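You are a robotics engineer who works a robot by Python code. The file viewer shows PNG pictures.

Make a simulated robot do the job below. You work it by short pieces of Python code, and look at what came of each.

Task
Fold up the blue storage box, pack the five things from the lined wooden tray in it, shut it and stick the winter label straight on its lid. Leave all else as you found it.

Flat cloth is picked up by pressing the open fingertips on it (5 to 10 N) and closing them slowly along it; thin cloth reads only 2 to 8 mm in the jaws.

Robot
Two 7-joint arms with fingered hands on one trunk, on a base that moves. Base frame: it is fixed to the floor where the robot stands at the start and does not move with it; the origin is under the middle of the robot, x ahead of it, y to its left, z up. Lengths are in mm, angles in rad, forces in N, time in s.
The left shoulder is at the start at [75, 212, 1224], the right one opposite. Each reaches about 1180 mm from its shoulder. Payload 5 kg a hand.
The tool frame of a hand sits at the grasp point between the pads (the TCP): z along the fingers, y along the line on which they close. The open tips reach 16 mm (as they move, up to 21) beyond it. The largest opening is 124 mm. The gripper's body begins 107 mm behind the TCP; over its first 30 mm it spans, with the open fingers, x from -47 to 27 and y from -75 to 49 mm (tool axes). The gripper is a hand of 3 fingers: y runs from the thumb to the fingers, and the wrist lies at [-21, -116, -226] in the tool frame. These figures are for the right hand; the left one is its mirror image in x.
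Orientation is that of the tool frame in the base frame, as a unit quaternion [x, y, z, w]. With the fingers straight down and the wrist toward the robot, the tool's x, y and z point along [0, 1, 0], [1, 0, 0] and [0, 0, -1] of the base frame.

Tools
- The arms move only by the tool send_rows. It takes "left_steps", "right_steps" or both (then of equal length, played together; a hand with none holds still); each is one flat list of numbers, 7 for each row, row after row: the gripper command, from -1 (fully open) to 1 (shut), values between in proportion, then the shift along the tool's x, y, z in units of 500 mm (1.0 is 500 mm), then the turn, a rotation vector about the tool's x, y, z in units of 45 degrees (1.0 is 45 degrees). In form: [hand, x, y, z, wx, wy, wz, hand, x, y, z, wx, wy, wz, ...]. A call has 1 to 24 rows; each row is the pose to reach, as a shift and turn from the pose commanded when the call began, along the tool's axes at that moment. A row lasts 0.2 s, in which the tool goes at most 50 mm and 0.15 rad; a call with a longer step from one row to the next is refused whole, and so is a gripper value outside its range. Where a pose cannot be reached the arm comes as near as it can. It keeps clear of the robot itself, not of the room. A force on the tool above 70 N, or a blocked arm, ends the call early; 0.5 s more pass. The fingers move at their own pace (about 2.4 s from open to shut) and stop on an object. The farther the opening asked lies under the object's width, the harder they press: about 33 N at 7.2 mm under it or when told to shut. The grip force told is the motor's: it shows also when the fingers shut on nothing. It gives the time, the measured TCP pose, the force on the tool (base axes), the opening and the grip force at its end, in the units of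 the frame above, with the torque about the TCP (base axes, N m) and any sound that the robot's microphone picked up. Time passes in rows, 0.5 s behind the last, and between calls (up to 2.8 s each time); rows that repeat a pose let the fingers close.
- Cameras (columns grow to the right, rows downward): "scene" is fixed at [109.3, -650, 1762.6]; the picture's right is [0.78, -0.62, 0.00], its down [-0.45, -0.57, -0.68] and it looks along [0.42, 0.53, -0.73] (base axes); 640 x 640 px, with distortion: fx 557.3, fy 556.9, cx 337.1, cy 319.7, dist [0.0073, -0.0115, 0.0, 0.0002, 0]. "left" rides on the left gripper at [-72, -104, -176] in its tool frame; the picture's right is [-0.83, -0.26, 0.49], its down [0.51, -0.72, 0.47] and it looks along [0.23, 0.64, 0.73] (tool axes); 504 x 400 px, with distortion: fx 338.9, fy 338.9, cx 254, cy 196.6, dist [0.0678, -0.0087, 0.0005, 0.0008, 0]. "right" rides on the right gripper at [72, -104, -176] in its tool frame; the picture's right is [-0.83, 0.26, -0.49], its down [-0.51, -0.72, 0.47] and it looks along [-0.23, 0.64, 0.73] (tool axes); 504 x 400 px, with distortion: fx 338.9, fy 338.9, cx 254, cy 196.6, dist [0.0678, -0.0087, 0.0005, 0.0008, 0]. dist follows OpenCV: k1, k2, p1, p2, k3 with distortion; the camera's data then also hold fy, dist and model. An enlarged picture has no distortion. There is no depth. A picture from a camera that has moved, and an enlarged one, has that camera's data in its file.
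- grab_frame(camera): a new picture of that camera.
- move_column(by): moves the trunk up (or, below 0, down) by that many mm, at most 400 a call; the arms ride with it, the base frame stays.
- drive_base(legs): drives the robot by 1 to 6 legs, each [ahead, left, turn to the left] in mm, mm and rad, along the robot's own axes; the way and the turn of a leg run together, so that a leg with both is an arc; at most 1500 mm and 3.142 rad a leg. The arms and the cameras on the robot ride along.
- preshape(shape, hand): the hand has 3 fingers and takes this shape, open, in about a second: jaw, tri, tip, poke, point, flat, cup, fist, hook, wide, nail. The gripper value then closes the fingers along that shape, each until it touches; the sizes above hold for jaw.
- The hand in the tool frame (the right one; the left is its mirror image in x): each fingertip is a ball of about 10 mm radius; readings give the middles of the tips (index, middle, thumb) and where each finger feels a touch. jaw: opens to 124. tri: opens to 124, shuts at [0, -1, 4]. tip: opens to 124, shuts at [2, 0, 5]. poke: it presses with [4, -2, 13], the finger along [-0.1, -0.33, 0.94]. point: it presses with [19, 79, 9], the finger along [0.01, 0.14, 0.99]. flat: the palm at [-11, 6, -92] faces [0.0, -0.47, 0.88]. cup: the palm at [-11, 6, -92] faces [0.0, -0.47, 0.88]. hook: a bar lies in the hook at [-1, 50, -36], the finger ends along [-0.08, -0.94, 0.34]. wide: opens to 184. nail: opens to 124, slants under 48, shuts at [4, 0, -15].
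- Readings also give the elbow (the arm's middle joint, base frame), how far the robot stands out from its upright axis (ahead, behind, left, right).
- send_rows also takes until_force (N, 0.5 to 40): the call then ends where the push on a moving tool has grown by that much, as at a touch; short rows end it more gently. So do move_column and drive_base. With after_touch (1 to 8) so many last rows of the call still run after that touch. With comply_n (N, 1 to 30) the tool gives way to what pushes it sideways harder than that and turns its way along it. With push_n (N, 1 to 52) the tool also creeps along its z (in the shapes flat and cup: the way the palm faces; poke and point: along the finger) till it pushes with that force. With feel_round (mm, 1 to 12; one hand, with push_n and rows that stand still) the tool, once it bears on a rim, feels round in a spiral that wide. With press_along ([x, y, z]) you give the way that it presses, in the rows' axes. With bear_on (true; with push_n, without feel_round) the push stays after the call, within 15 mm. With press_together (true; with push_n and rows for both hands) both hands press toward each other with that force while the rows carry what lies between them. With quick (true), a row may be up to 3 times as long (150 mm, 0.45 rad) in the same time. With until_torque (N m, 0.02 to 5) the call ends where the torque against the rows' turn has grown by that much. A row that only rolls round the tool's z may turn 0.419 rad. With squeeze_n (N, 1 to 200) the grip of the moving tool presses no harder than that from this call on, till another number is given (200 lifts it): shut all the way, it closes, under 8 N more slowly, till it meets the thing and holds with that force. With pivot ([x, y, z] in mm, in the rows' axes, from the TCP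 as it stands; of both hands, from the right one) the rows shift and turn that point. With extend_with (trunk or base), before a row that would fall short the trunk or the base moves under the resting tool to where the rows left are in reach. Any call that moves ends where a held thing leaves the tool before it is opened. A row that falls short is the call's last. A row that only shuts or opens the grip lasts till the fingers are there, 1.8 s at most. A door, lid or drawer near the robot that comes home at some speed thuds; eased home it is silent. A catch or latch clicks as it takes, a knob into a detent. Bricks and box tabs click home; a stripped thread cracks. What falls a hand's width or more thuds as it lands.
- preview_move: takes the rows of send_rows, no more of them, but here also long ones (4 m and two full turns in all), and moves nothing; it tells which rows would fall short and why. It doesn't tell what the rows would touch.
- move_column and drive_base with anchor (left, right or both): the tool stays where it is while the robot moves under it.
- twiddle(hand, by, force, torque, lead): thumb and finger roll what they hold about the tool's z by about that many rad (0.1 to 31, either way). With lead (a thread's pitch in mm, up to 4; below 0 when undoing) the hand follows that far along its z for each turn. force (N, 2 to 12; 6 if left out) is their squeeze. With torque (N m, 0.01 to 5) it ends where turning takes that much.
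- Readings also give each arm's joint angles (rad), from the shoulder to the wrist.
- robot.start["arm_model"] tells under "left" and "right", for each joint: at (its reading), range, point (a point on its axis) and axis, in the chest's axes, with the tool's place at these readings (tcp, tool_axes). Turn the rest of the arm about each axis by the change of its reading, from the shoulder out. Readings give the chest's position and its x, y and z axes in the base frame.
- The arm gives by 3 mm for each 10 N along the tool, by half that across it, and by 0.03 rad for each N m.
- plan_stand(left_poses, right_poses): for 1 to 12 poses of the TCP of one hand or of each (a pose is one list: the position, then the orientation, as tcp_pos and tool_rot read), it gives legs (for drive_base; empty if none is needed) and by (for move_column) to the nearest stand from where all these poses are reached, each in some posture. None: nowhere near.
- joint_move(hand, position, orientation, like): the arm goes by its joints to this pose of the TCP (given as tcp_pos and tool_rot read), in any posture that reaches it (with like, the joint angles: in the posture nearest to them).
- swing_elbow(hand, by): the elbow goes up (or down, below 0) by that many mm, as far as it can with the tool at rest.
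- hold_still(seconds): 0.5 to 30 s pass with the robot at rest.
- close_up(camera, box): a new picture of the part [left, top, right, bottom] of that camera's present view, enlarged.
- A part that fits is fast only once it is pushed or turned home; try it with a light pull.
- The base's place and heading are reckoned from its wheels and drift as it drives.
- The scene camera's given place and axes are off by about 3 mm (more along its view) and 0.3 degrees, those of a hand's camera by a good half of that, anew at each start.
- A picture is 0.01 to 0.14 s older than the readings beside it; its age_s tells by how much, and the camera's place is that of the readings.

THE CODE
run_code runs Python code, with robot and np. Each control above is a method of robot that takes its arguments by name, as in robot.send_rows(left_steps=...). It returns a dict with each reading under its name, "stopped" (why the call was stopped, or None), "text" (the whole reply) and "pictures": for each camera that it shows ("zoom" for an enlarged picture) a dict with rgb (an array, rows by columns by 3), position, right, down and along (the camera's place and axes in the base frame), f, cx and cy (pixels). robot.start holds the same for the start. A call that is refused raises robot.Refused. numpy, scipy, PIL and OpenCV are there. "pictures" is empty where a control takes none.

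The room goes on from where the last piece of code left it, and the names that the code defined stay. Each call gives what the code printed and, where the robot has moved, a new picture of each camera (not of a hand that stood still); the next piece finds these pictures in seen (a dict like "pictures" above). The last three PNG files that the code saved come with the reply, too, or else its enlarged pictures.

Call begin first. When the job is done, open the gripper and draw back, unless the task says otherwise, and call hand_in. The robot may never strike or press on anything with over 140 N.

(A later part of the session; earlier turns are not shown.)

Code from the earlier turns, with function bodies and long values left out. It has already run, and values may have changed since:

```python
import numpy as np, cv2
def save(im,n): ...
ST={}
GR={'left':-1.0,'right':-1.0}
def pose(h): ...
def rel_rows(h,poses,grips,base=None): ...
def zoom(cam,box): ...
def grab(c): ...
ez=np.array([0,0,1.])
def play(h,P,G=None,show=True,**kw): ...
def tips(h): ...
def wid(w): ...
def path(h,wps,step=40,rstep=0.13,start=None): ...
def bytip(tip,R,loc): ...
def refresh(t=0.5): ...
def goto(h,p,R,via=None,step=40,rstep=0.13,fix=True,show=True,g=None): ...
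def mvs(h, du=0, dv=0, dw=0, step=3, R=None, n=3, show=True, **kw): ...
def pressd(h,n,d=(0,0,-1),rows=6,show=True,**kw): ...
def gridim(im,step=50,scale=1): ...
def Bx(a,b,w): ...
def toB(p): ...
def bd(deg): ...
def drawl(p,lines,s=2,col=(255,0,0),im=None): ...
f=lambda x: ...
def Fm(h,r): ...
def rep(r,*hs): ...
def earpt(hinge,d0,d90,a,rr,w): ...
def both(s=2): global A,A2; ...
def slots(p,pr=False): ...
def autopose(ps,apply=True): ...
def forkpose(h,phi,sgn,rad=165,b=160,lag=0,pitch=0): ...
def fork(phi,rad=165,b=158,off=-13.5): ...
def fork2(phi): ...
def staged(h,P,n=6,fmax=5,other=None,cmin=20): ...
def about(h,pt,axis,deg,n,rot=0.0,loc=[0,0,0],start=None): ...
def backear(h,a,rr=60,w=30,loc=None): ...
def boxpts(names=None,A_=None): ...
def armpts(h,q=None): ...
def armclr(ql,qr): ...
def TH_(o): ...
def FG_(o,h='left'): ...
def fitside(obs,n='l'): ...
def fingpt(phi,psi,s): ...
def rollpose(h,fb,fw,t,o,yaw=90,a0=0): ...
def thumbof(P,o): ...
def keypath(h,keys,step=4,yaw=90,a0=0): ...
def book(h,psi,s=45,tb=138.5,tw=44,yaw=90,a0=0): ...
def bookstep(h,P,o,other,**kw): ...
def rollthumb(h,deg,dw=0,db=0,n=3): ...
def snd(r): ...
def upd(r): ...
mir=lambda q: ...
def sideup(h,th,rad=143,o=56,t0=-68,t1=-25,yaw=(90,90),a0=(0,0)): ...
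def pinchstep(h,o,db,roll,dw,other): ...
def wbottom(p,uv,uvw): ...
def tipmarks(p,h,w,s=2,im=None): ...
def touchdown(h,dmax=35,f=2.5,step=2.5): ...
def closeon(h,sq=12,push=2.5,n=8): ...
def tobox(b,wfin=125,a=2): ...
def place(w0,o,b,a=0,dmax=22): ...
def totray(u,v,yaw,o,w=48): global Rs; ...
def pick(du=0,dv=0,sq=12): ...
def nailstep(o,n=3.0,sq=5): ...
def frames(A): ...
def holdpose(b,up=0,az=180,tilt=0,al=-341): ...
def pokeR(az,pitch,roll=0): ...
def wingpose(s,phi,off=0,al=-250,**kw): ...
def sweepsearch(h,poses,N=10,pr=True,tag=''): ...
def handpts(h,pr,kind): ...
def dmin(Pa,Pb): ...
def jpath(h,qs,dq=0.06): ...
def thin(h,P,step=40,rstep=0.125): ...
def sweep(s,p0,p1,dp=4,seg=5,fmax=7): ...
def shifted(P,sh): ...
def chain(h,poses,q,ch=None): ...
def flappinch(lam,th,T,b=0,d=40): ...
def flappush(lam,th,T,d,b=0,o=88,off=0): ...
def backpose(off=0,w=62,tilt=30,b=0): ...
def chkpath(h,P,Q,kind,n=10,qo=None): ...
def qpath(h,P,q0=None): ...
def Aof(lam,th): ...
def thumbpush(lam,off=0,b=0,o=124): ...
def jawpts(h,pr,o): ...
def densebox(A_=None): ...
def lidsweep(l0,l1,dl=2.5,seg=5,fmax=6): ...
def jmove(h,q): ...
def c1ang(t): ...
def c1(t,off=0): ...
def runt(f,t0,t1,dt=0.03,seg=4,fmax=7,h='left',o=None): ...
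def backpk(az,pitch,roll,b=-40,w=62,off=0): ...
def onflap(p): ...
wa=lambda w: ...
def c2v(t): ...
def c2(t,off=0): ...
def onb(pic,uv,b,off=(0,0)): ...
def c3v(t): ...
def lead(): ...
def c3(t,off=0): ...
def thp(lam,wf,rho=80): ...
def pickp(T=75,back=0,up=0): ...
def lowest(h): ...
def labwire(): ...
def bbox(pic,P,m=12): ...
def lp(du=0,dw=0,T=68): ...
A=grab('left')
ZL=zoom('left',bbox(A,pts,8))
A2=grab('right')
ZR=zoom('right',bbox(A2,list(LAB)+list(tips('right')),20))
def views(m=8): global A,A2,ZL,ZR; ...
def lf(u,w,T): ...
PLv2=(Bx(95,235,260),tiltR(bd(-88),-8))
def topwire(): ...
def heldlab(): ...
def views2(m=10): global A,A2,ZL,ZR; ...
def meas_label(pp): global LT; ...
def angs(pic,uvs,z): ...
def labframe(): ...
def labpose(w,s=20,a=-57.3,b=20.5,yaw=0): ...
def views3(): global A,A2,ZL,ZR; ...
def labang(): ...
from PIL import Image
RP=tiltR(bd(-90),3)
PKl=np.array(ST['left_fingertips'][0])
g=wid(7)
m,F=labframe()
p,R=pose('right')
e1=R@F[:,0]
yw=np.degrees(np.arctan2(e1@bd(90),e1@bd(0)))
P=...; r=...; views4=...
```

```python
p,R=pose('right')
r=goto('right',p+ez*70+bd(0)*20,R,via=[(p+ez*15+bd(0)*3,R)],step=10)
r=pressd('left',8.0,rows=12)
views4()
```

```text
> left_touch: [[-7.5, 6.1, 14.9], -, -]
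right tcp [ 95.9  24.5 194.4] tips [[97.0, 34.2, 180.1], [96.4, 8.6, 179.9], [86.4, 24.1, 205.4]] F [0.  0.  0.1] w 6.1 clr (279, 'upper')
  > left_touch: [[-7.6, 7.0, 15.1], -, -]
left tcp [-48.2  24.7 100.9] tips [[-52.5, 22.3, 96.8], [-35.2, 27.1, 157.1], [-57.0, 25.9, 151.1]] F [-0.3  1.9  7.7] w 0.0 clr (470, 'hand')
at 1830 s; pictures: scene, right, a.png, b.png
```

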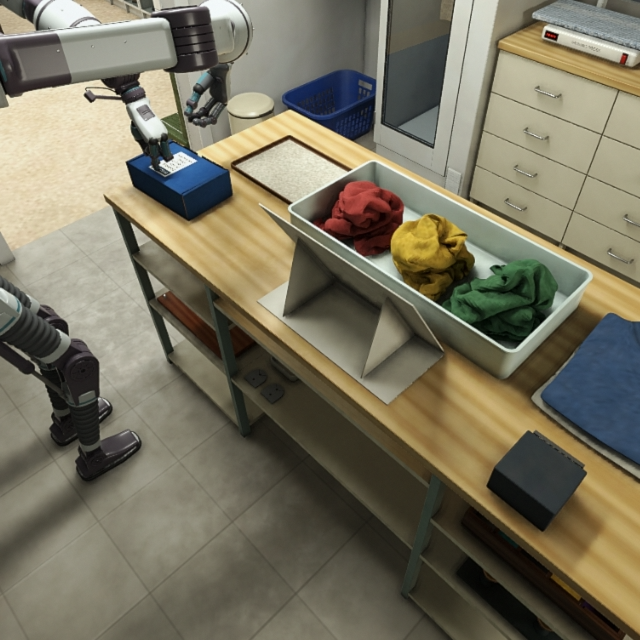

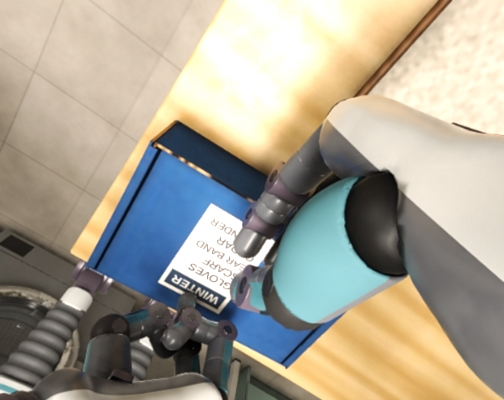

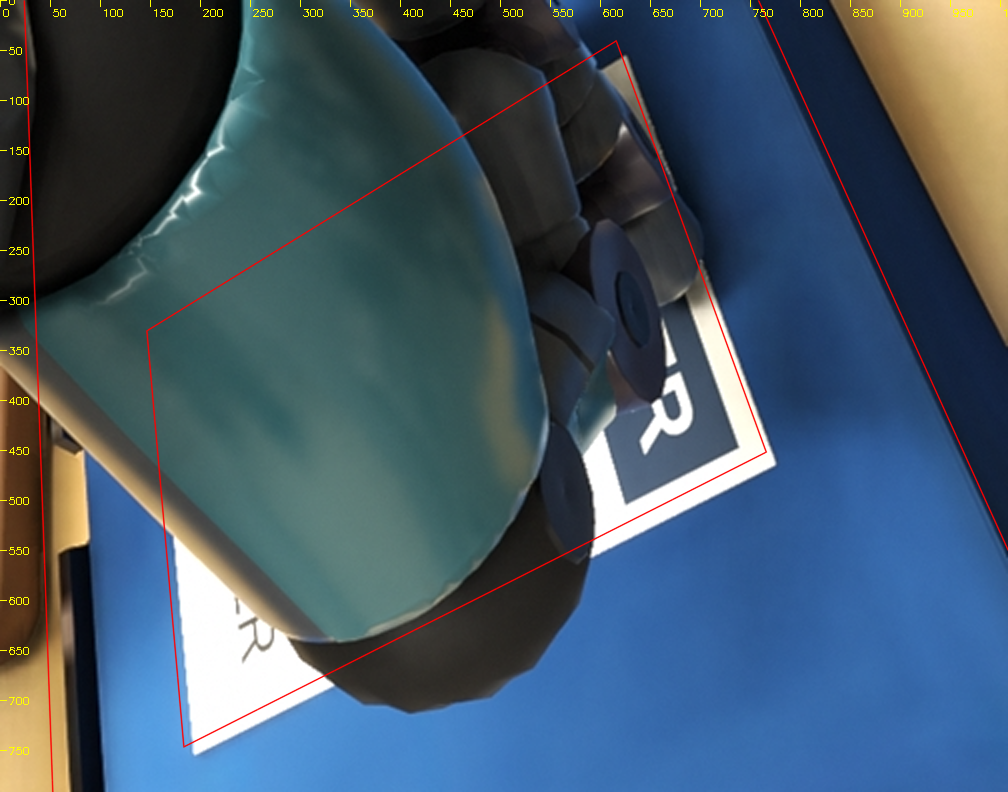

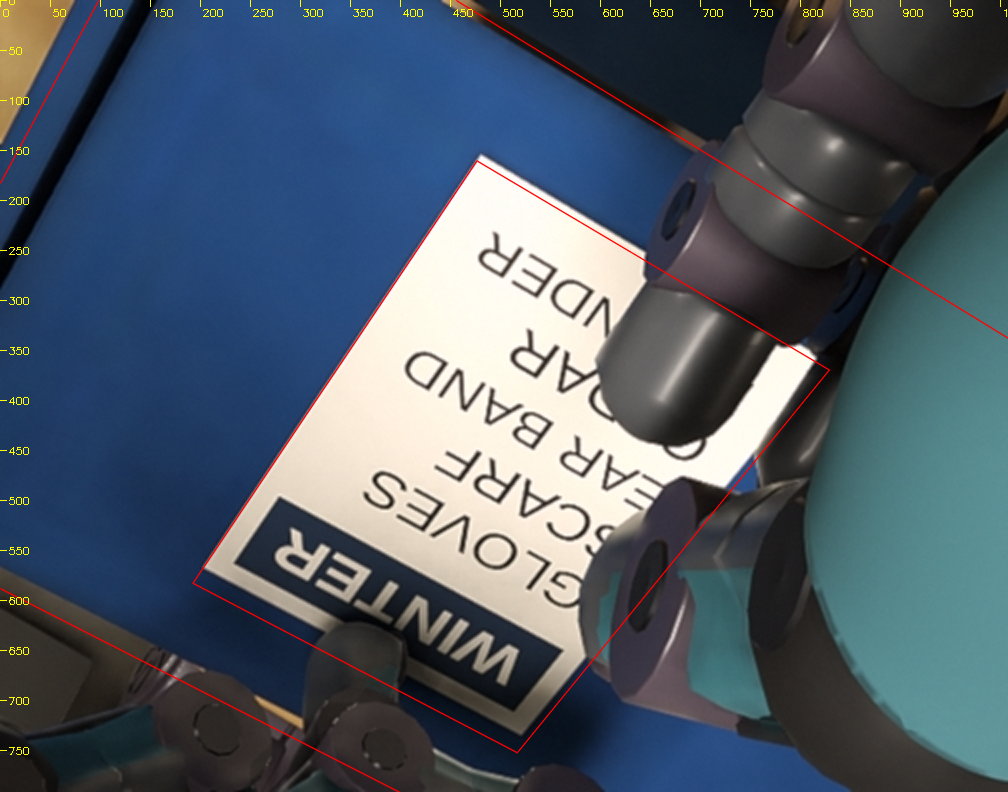

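```python
r=mvs('left',dw=16,step=4,n=2)
p,R=pose('right')
tgt=p+ez*50+bd(0)*40-bd(90)*50
P=path('right',[(tgt,R)],step=20)
print(robot.preview_move(right_steps=rel_rows('right',P,[GR['right']]*len(P)))['text'][:400])
r=goto('right',tgt,R,step=20)
def presspt(a,b,n=9,hover=14,wl=None):
    w=(84-a*0.03 if wl is None else wl)+10.5
    tp=bytip(Bx(a,b,w+hover),RP,PKl)
    r=goto('left',tp[0],RP,step=15,show=False)
    r=mvs('left',dw=-(hover-6),step=3,n=2,show=False)
    r=pressd('left',2.5,rows=10,show=False)
    t1=toB(tips('left')[0])
    r=pressd('left',n,rows=12,show=False)
    print((a,b),'first',t1.round(1),'pressed',toB(tips('left')[0]).round(1),'F',Fm('left',r).round(1),r['stopped'])
    r=mvs('left',dw=hover+2,step=4,n=1,show=False)
presspt(0,20.5)
views4()
```

```text
left tcp [-48.   24.4 113.7] tips [[-52.5, 22.6, 109.4], [-35.2, 26.8, 169.9], [-57.0, 25.5, 163.9]] F [-0.  -0.2  0.7] w 0.0 clr (470, 'hand')
every row is in reach
right fingertips at the last pose, as now bent (base frame): [[760.0, 745.0, 1028.0], [763.0, 720.0, 1028.0], [751.0, 733.0, 1053.0]]
right tcp [134.4 -24.5 245. ] tips [[135.4, -14.8, 230.7], [134.8, -40.3, 230.6], [124.9, -24.8, 256.0]] F [-0.2 -0.   0.2] w 6.1 clr (295, 'upper')
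(0, 20.5) first [ 2.  20.4 94.7] pressed [-0.1 22.2 95.7] F [-0.1  0.   8.3] None
at 1843 s; pictures: scene, right, left, a.png, b.png
```

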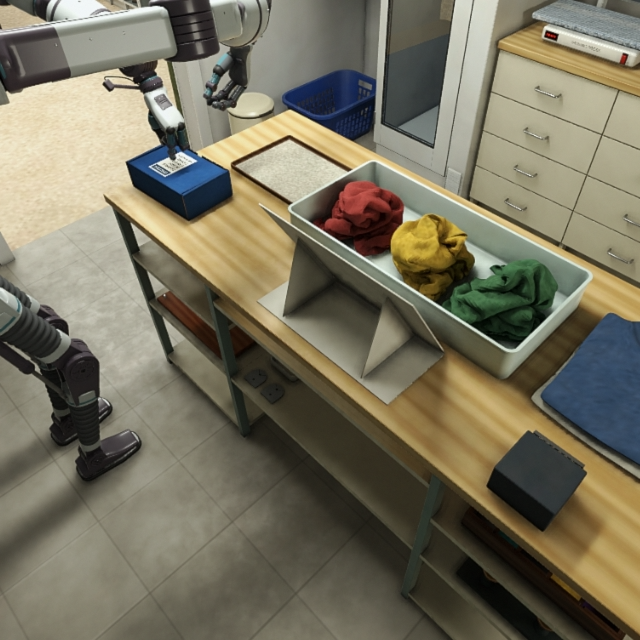

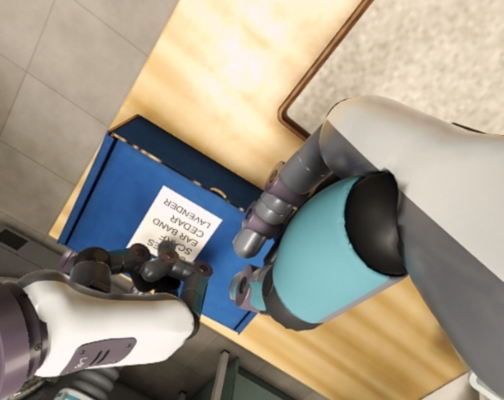

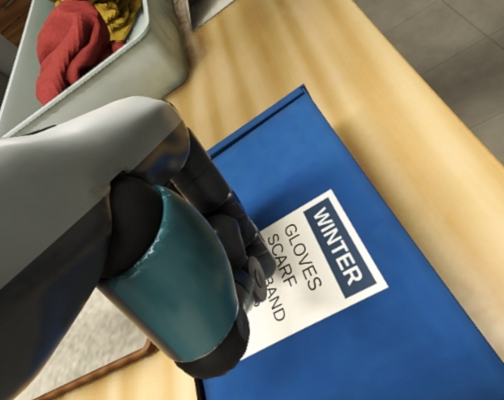

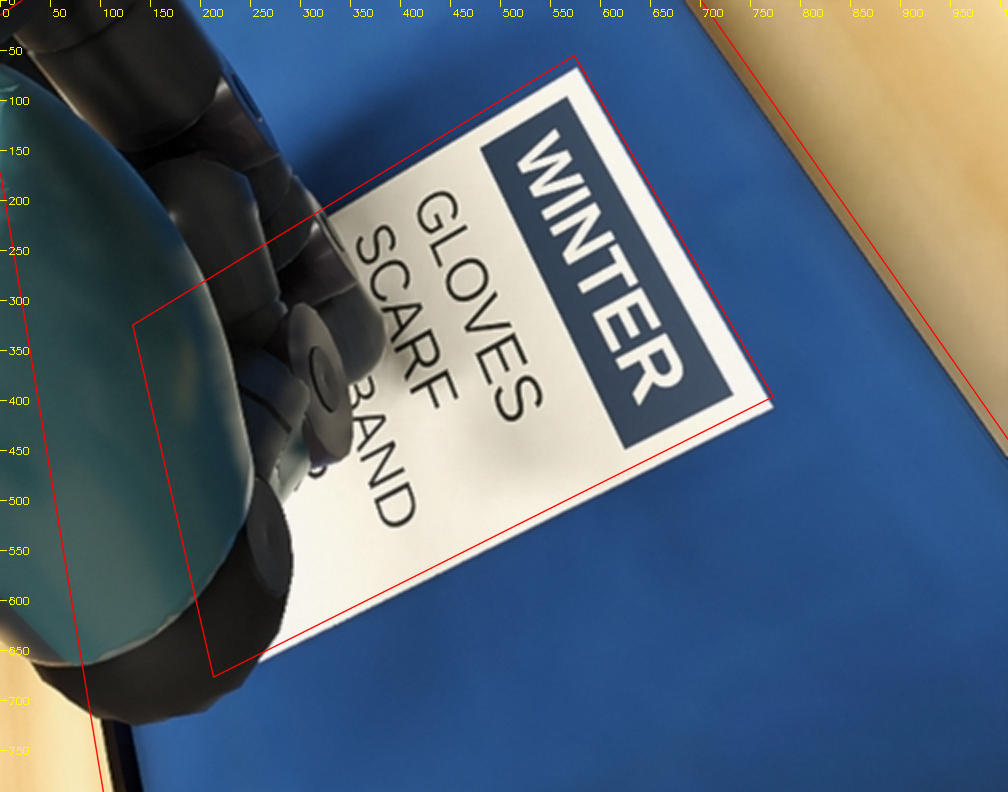

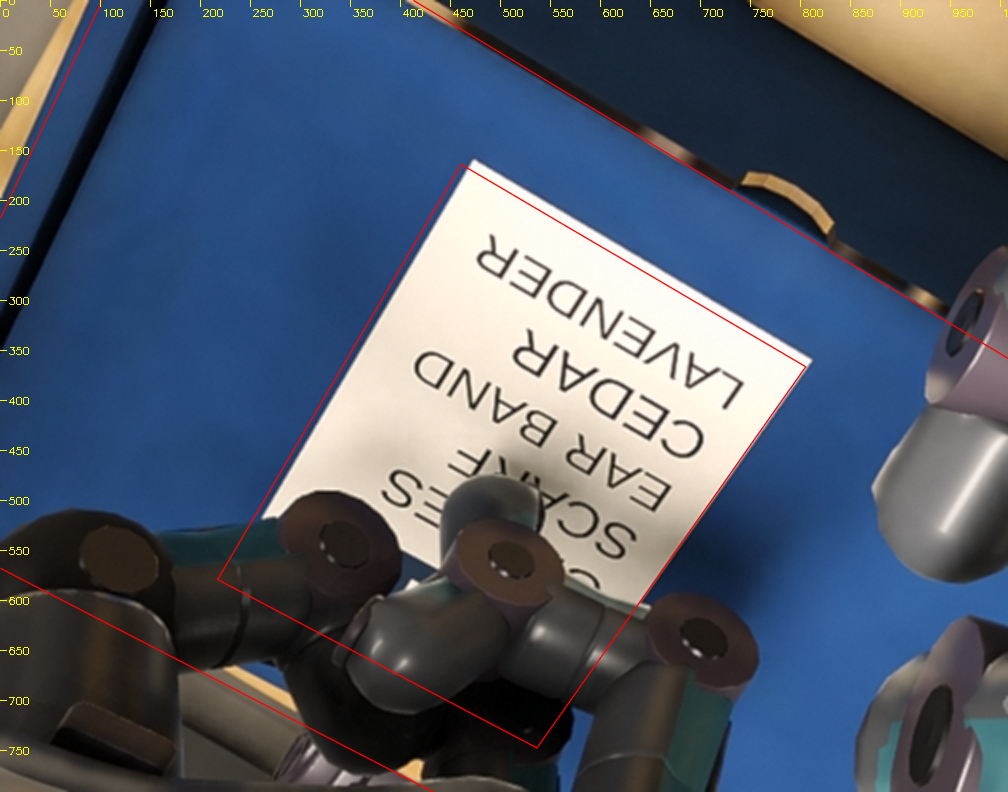

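```python
p,R=pose('right')
tgt=p+ez*30+bd(0)*30-bd(90)*45
P=path('right',[(tgt,R)],step=20)
print(robot.preview_move(right_steps=rel_rows('right',P,[GR['right']]*len(P)))['text'][:60])
r=goto('right',tgt,R,step=20)
for a,b in [(45,20.5),(45,47),(45,-6),(15,-6),(15,47)]:
    presspt(a,b,n=9)
views4()
```

```text
every row is in reach
right fingertips at the last pose, as 
right tcp [166.1 -70.  276.4] tips [[167.2, -60.3, 262.1], [166.6, -85.9, 261.9], [156.6, -70.3, 287.4]] F [-0.1  0.1  0. ] w 6.1 clr (308, 'upper')
(45, 20.5) first [45.4 20.4 93. ] pressed [45.9 20.1 93.7] F [-1.  -1.2  8.4] None
(45, 47) first [46.  49.  94.2] pressed [45.6 49.1 93.8] F [0.3 0.9 8.2] None
(45, -6) first [45.1 -4.  94.6] pressed [45.6 -5.9 93.8] F [-0.7 -0.2  8.5] None
(15, -6) first [17.2 -6.5 95.2] pressed [16.5 -5.1 94.1] F [ 0.  -2.1  8.1] None
(15, 47) first [16.1 45.6 95.4] pressed [15.3 45.9 94.4] F [0.4 0.4 8.4] None
at 1892 s; pictures: scene, right, left, a.png, b.png
```

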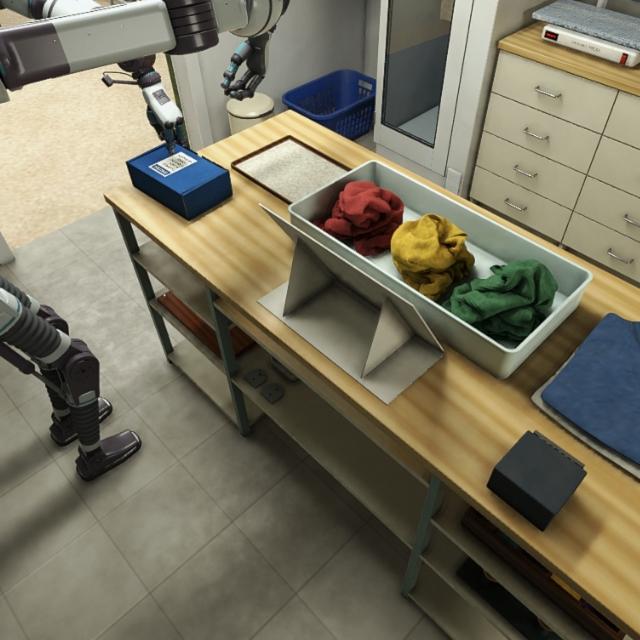

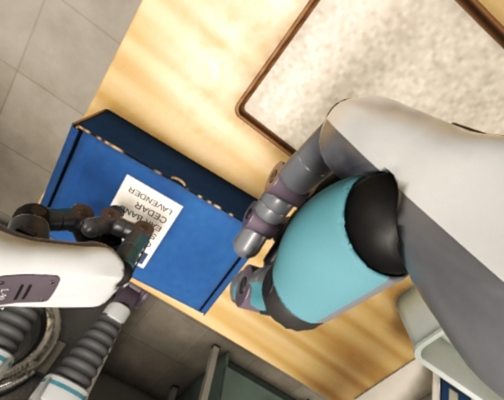

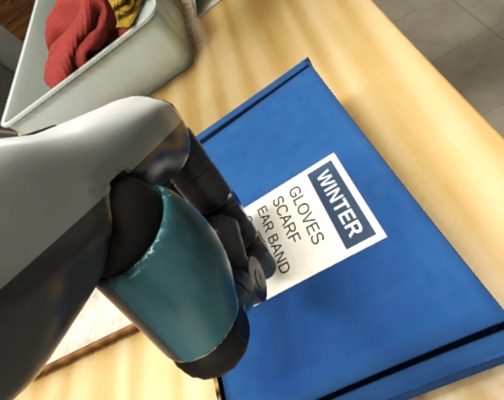

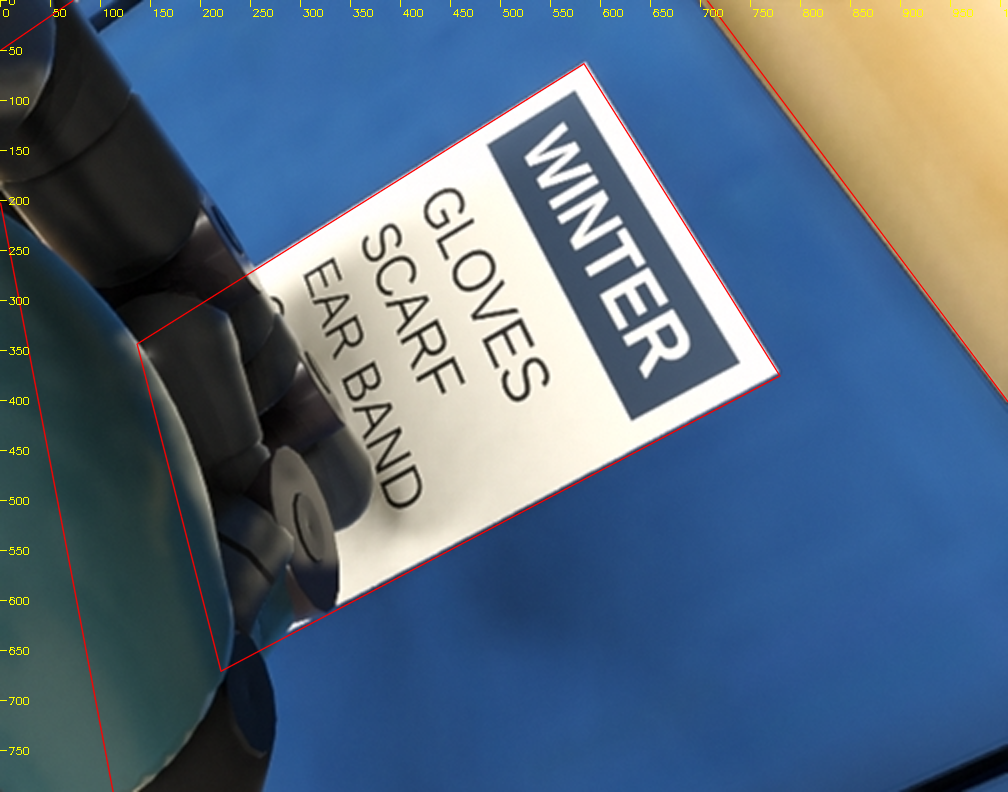

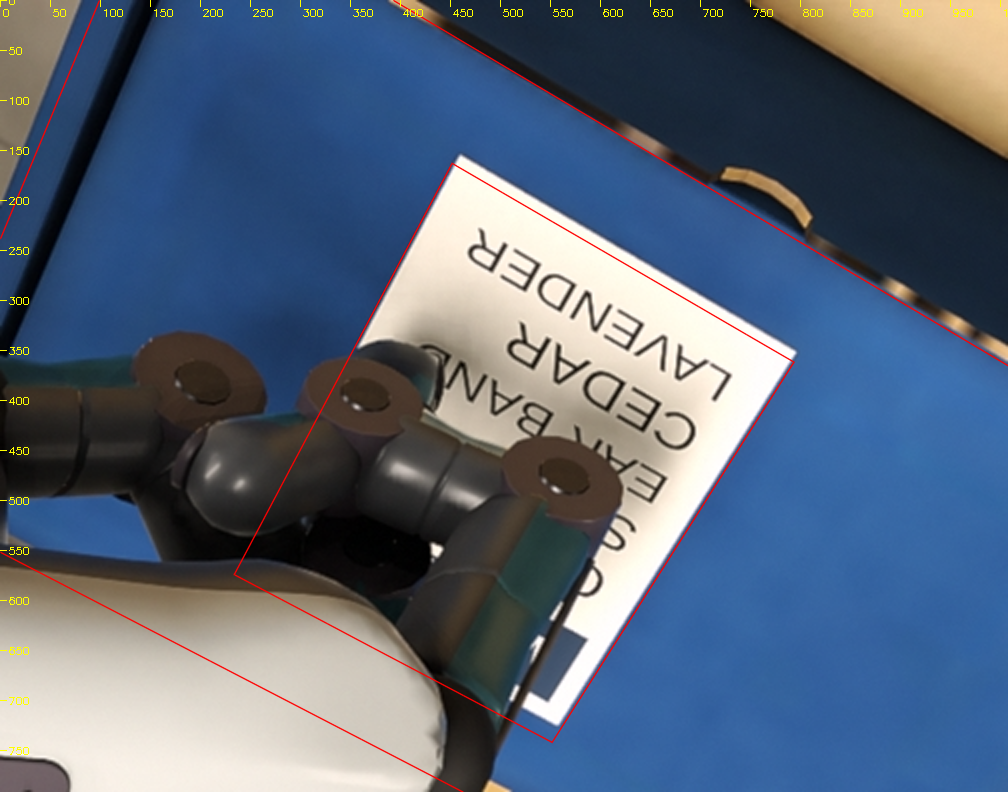

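```python
for a,b in [(-15,47),(-44,47),(-44,20.5),(-44,-6),(-15,-6)]:
    presspt(a,b,n=9)
presspt(0,20.5,n=14)
views4()
```

```text
(-15, 47) first [-12.8  45.4  95.6] pressed [-12.7  45.2  96.1] F [ 1.2 -0.3  8.1] None
(-44, 47) first [-45.   47.4  97.4] pressed [-46.   45.2  97.4] F [0.1 0.8 8.5] None
(-44, 20.5) first [-42.8  20.3  95.6] pressed [-43.8  18.6  97.8] F [ 1.8 -0.9  8.4] None
(-44, -6) first [-44.1  -4.6  95.6] pressed [-44.2  -6.2  96.2] F [0.2 0.9 8.4] None
(-15, -6) first [-14.2  -6.   95.3] pressed [-13.8  -7.3  95.5] F [-0.2  0.7  8.7] None
(0, 20.5) first [-2.2 21.8 94.1] pressed [ 0.1 22.3 94.6] F [ 0.4  0.3 13.1] None
at 1948 s; pictures: scene, left, a.png, b.png
```

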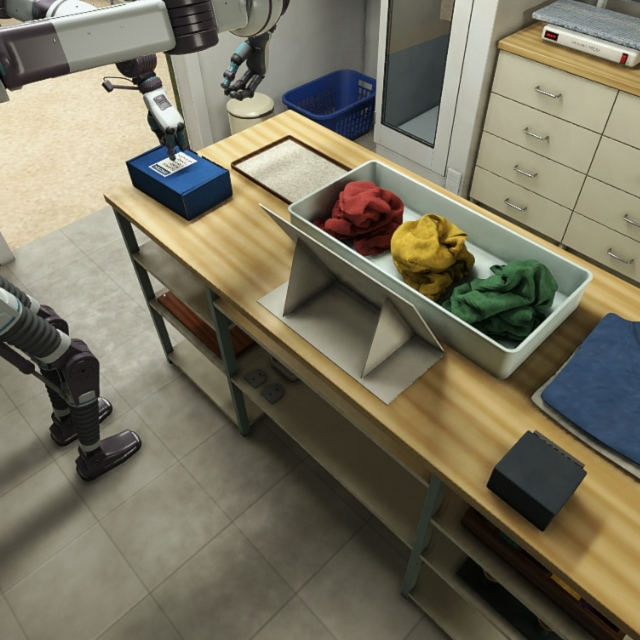

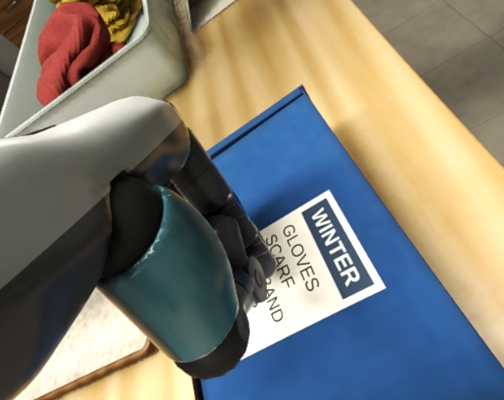

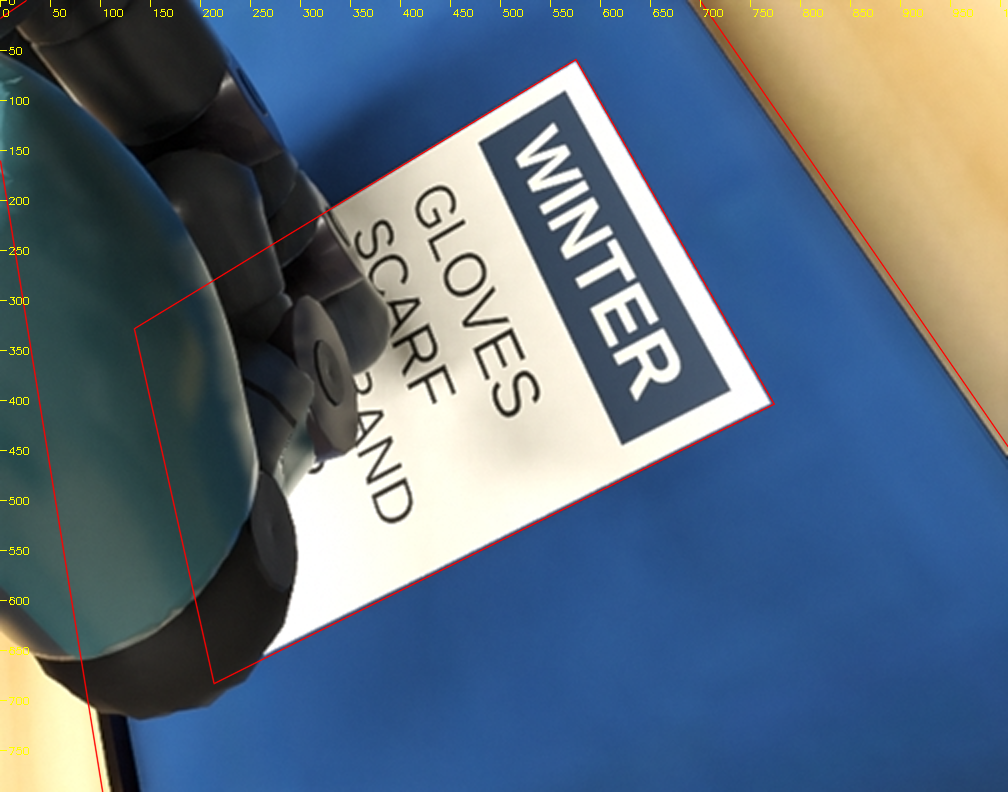

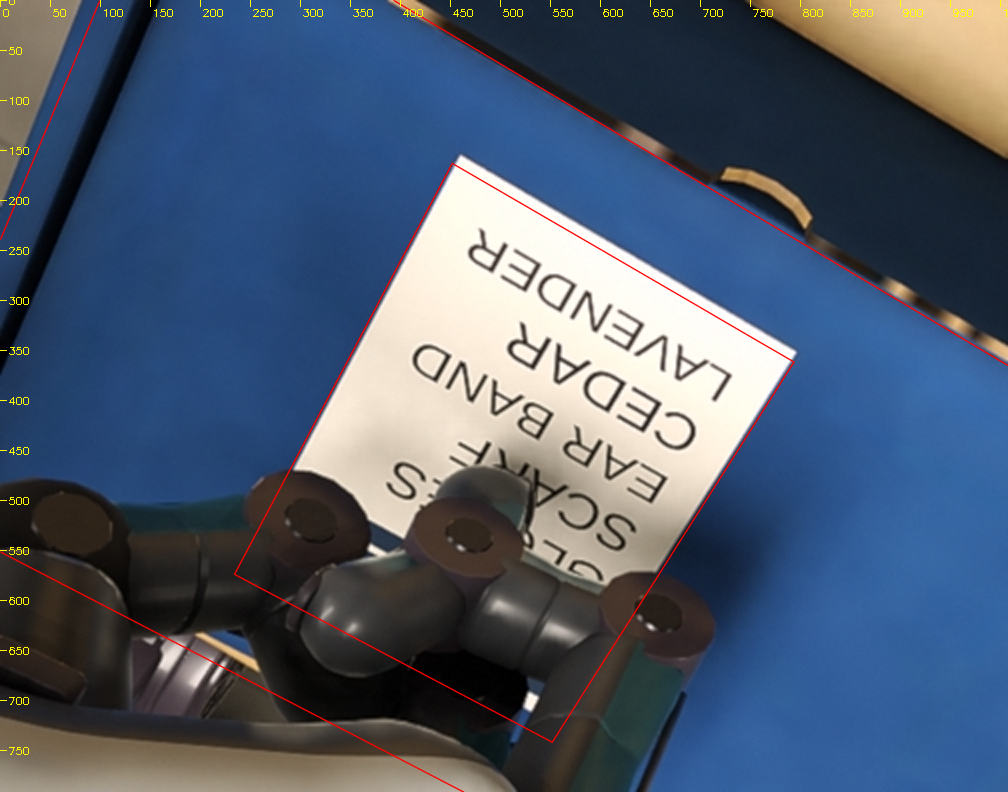

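```python
box0=bbox(A2,list(topwire()[0]),8)
Z0=zoom('right',box0)
tp=bytip(Bx(3,20.5,84+10.5+6),RP,PKl)
r=goto('left',tp[0],RP,step=3,show=False)
r=pressd('left',1.5,rows=14)
p,R=pose('left');d=R.T@(-bd(0));pa=[float(t) for t in R.T@np.array([0,0,-1.])]
rows=[]
for s in [1,2,3,4,5,6,7,7,7]:
    rows+=[GR['left']]+[float(x) for x in d*s/500]+[0,0,0]
r=upd(robot.send_rows(left_steps=rows,push_n=1.5,press_along=pa));rep(r,'left')
r=mvs('left',dw=16,step=4,n=1)
Z1=zoom('right',box0)
Image.fromarray(Z0['rgb']).save('a.png');Image.fromarray(Z1['rgb']).save('b.png')
dif=np.abs(Z0['rgb'].astype(int)-Z1['rgb'].astype(int)).sum(2);Image.fromarray(np.clip(dif,0,255).astype('uint8')).save('c.png')
```

```text
> left_touch: [[-7.6, 5.7, 14.8], -, -]
left tcp [10.8 21.6 99.7] tips [[6.7, 21.0, 94.9], [23.2, 23.8, 156.0], [2.2, 22.9, 149.9]] F [-0.   0.   0.5] w 0.0 clr (474, 'hand')
  > left_touch: [[-7.5, 6.2, 14.3], -, -]
left tcp [ 2.2 21.6 99.5] tips [[-3.5, 21.7, 95.7], [14.7, 23.8, 155.8], [-5.8, 23.9, 149.7]] F [ 1.1 -0.3  2.4] w 0.0 clr (474, 'hand')
left tcp [  1.8  22.  115.2] tips [[-2.8, 21.2, 111.5], [14.2, 24.3, 171.5], [-6.2, 24.4, 165.4]] F [ 0.   0.2 -0.1] w 0.0 clr (475, 'hand')
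at 1956 s; pictures: scene, left, a.png, b.png, c.png
```

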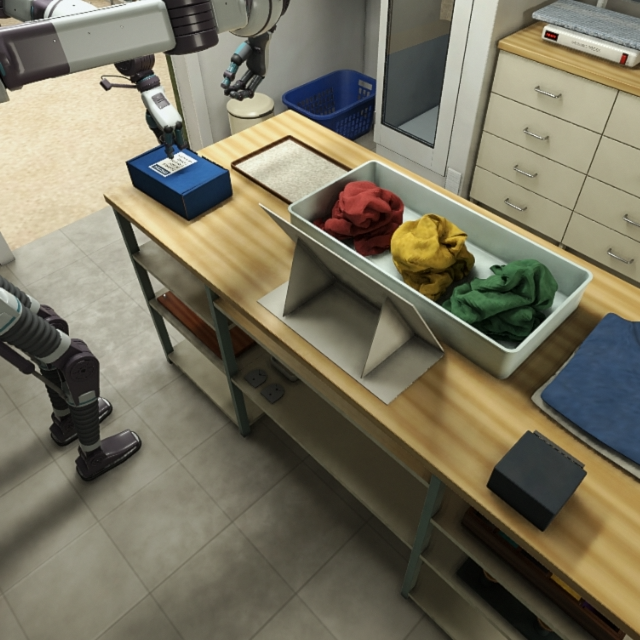

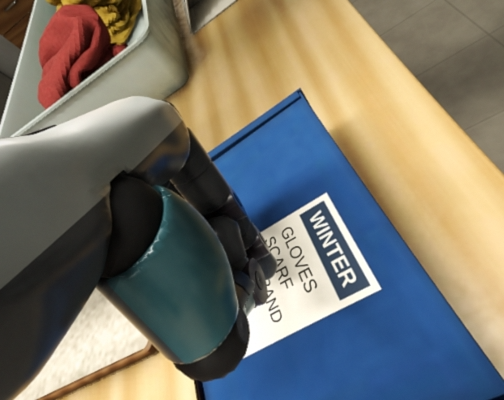

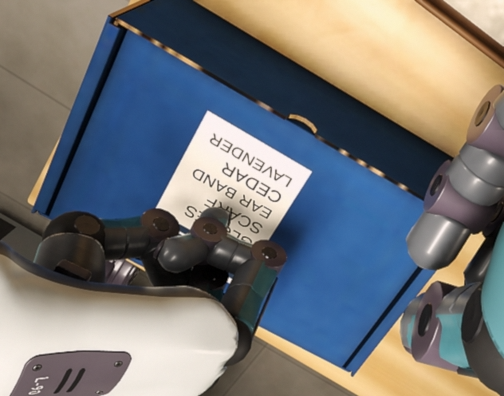

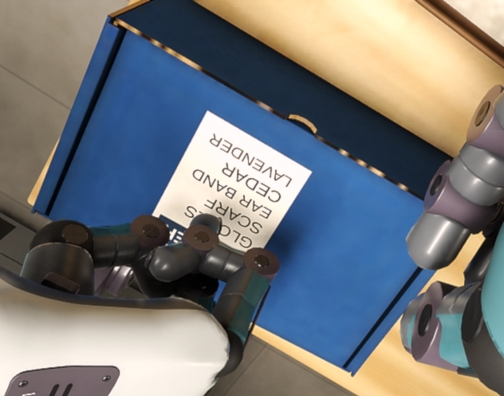

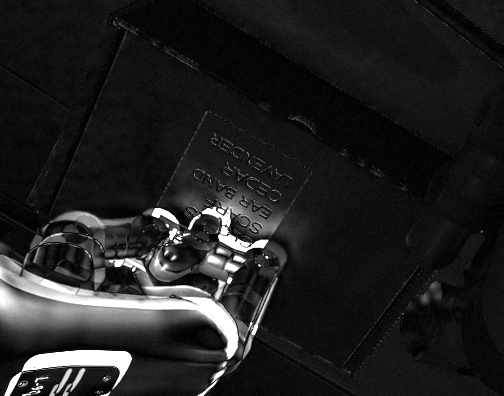

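```python
p,R=pose('left')
r=goto('left',PLv2[0],PLv2[1],via=[(p+ez*110,R),(Bx(20,170,250),RP)],step=30)
import cv2
def rectify(pic,w,s=4,A_=(-110,110),B_=(-150,150)):
    aa=np.arange(A_[0],A_[1],1/s);bb=np.arange(B_[0],B_[1],1/s)
    o=Bx(0,0,w);ea=bd(0);eb=bd(90)
    # viewed from the front (notch side): down = +a, right = +b
    G=o+aa[:,None,None]*ea+bb[None,:,None]*eb
    d=G-np.array(pic['position']);x=d@np.array(pic['right']);y=d@np.array(pic['down']);z=d@np.array(pic['along'])
    u=pic['f']*x/z+pic['cx'];v=pic['f']*y/z+pic['cy']
    return cv2.remap(pic['rgb'],u.astype('f4'),v.astype('f4'),cv2.INTER_CUBIC)
refresh()
A=grab('left');ZL=zoom('left',bbox(A,list(topwire()[0]),10))
A2=grab('right');ZR=zoom('right',bbox(A2,list(topwire()[0]),10))
RL=rectify(ZL,84.5);RR=rectify(ZR,84.5)
Image.fromarray(RL).save('a.png');Image.fromarray(RR).save('b.png')
import os,glob
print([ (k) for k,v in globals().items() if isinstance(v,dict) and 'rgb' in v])
print(glob.glob('*.png'))
```

```text
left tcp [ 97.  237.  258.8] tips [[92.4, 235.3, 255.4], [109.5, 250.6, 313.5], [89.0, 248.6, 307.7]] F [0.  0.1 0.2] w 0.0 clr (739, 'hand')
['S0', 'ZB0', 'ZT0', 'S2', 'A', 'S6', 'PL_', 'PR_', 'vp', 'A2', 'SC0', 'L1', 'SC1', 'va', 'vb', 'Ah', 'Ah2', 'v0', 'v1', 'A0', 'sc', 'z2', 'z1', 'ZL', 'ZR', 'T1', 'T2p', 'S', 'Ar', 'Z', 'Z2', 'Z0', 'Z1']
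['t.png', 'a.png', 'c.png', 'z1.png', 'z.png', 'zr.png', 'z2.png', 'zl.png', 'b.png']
at 1961 s; pictures: scene, left, a.png, b.png
```

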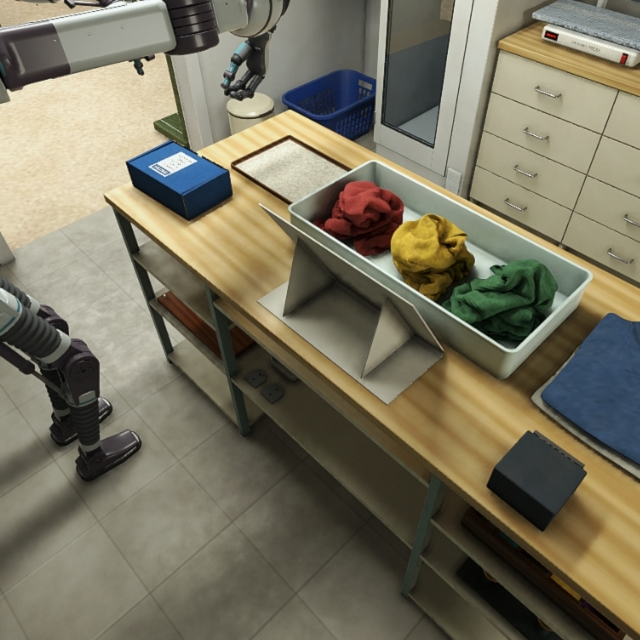

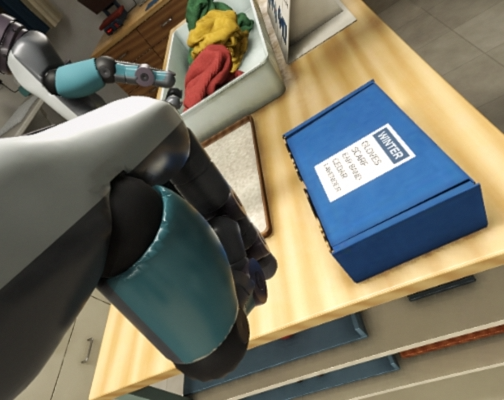

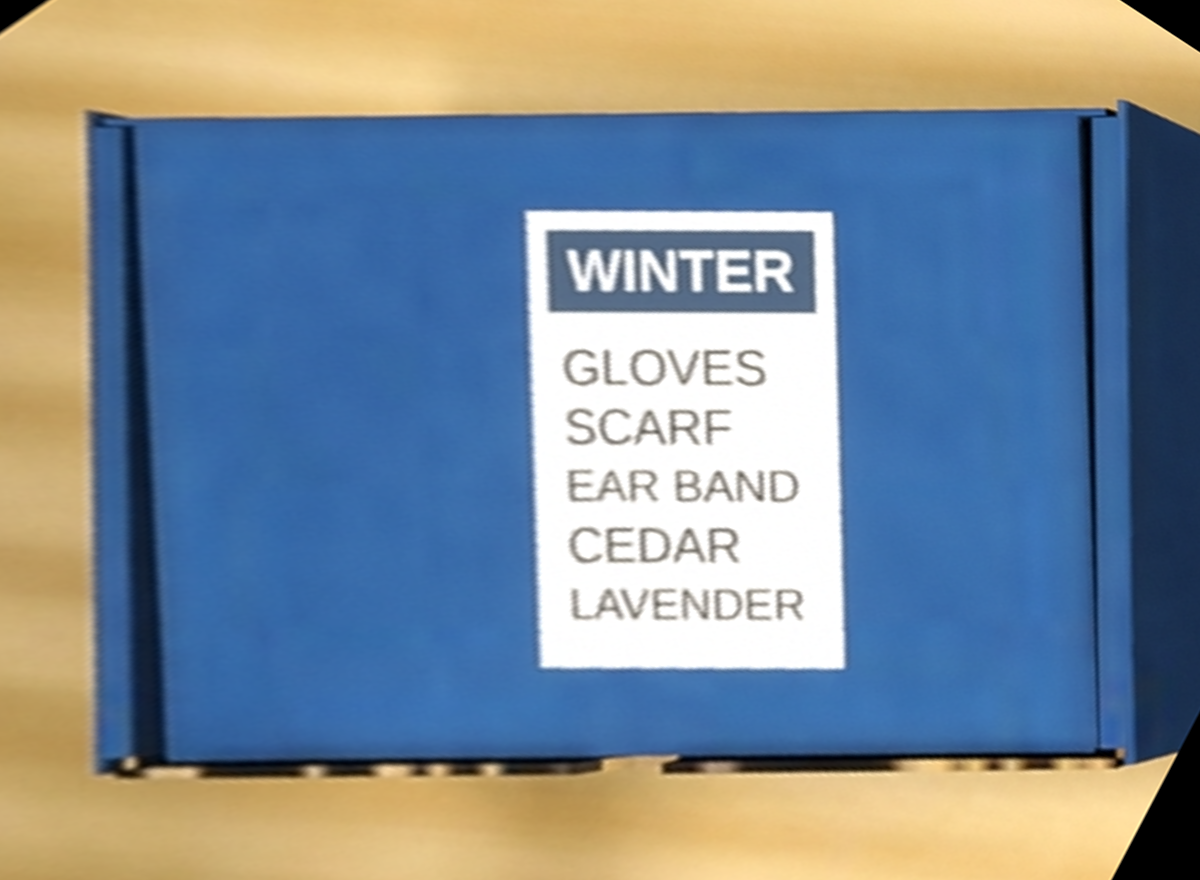

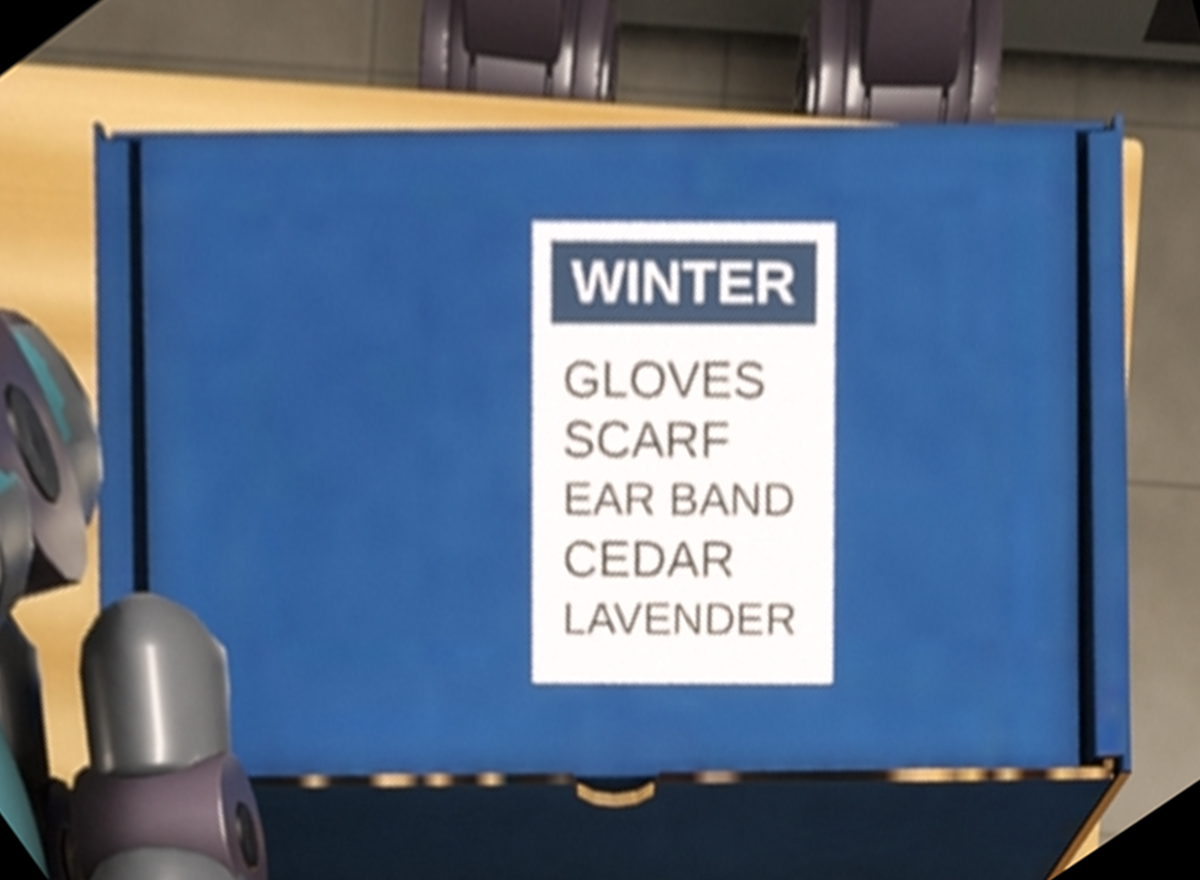

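```python
S_now=grab('scene');st=robot.start['pictures']['scene']
Image.fromarray(np.hstack([st['rgb'],S_now['rgb']])).save('a.png')
dif=np.abs(st['rgb'].astype(int)-S_now['rgb'].astype(int)).sum(2);Image.fromarray(np.clip(dif*2,0,255).astype('uint8')).resize((960,960)).save('b.png')
names=['ZB0','ZT0','S2','S6','PL_','PR_','vp','L1','va','vb','Ah','Ah2','v0','v1','A0','z2','z1','T1','T2p','Ar','Z','Z2']
from PIL import ImageDraw
M=Image.new('RGB',(6*252,4*200))
for i,n in enumerate(names):
    im=Image.fromarray(globals()[n]['rgb']).resize((252,200));ImageDraw.Draw(im).text((3,3),n,fill=(255,0,0));M.paste(im,((i%6)*252,(i//6)*200))
M.save('c.png')
```

```text
at 1961 s; pictures: a.png, b.png, c.png
```

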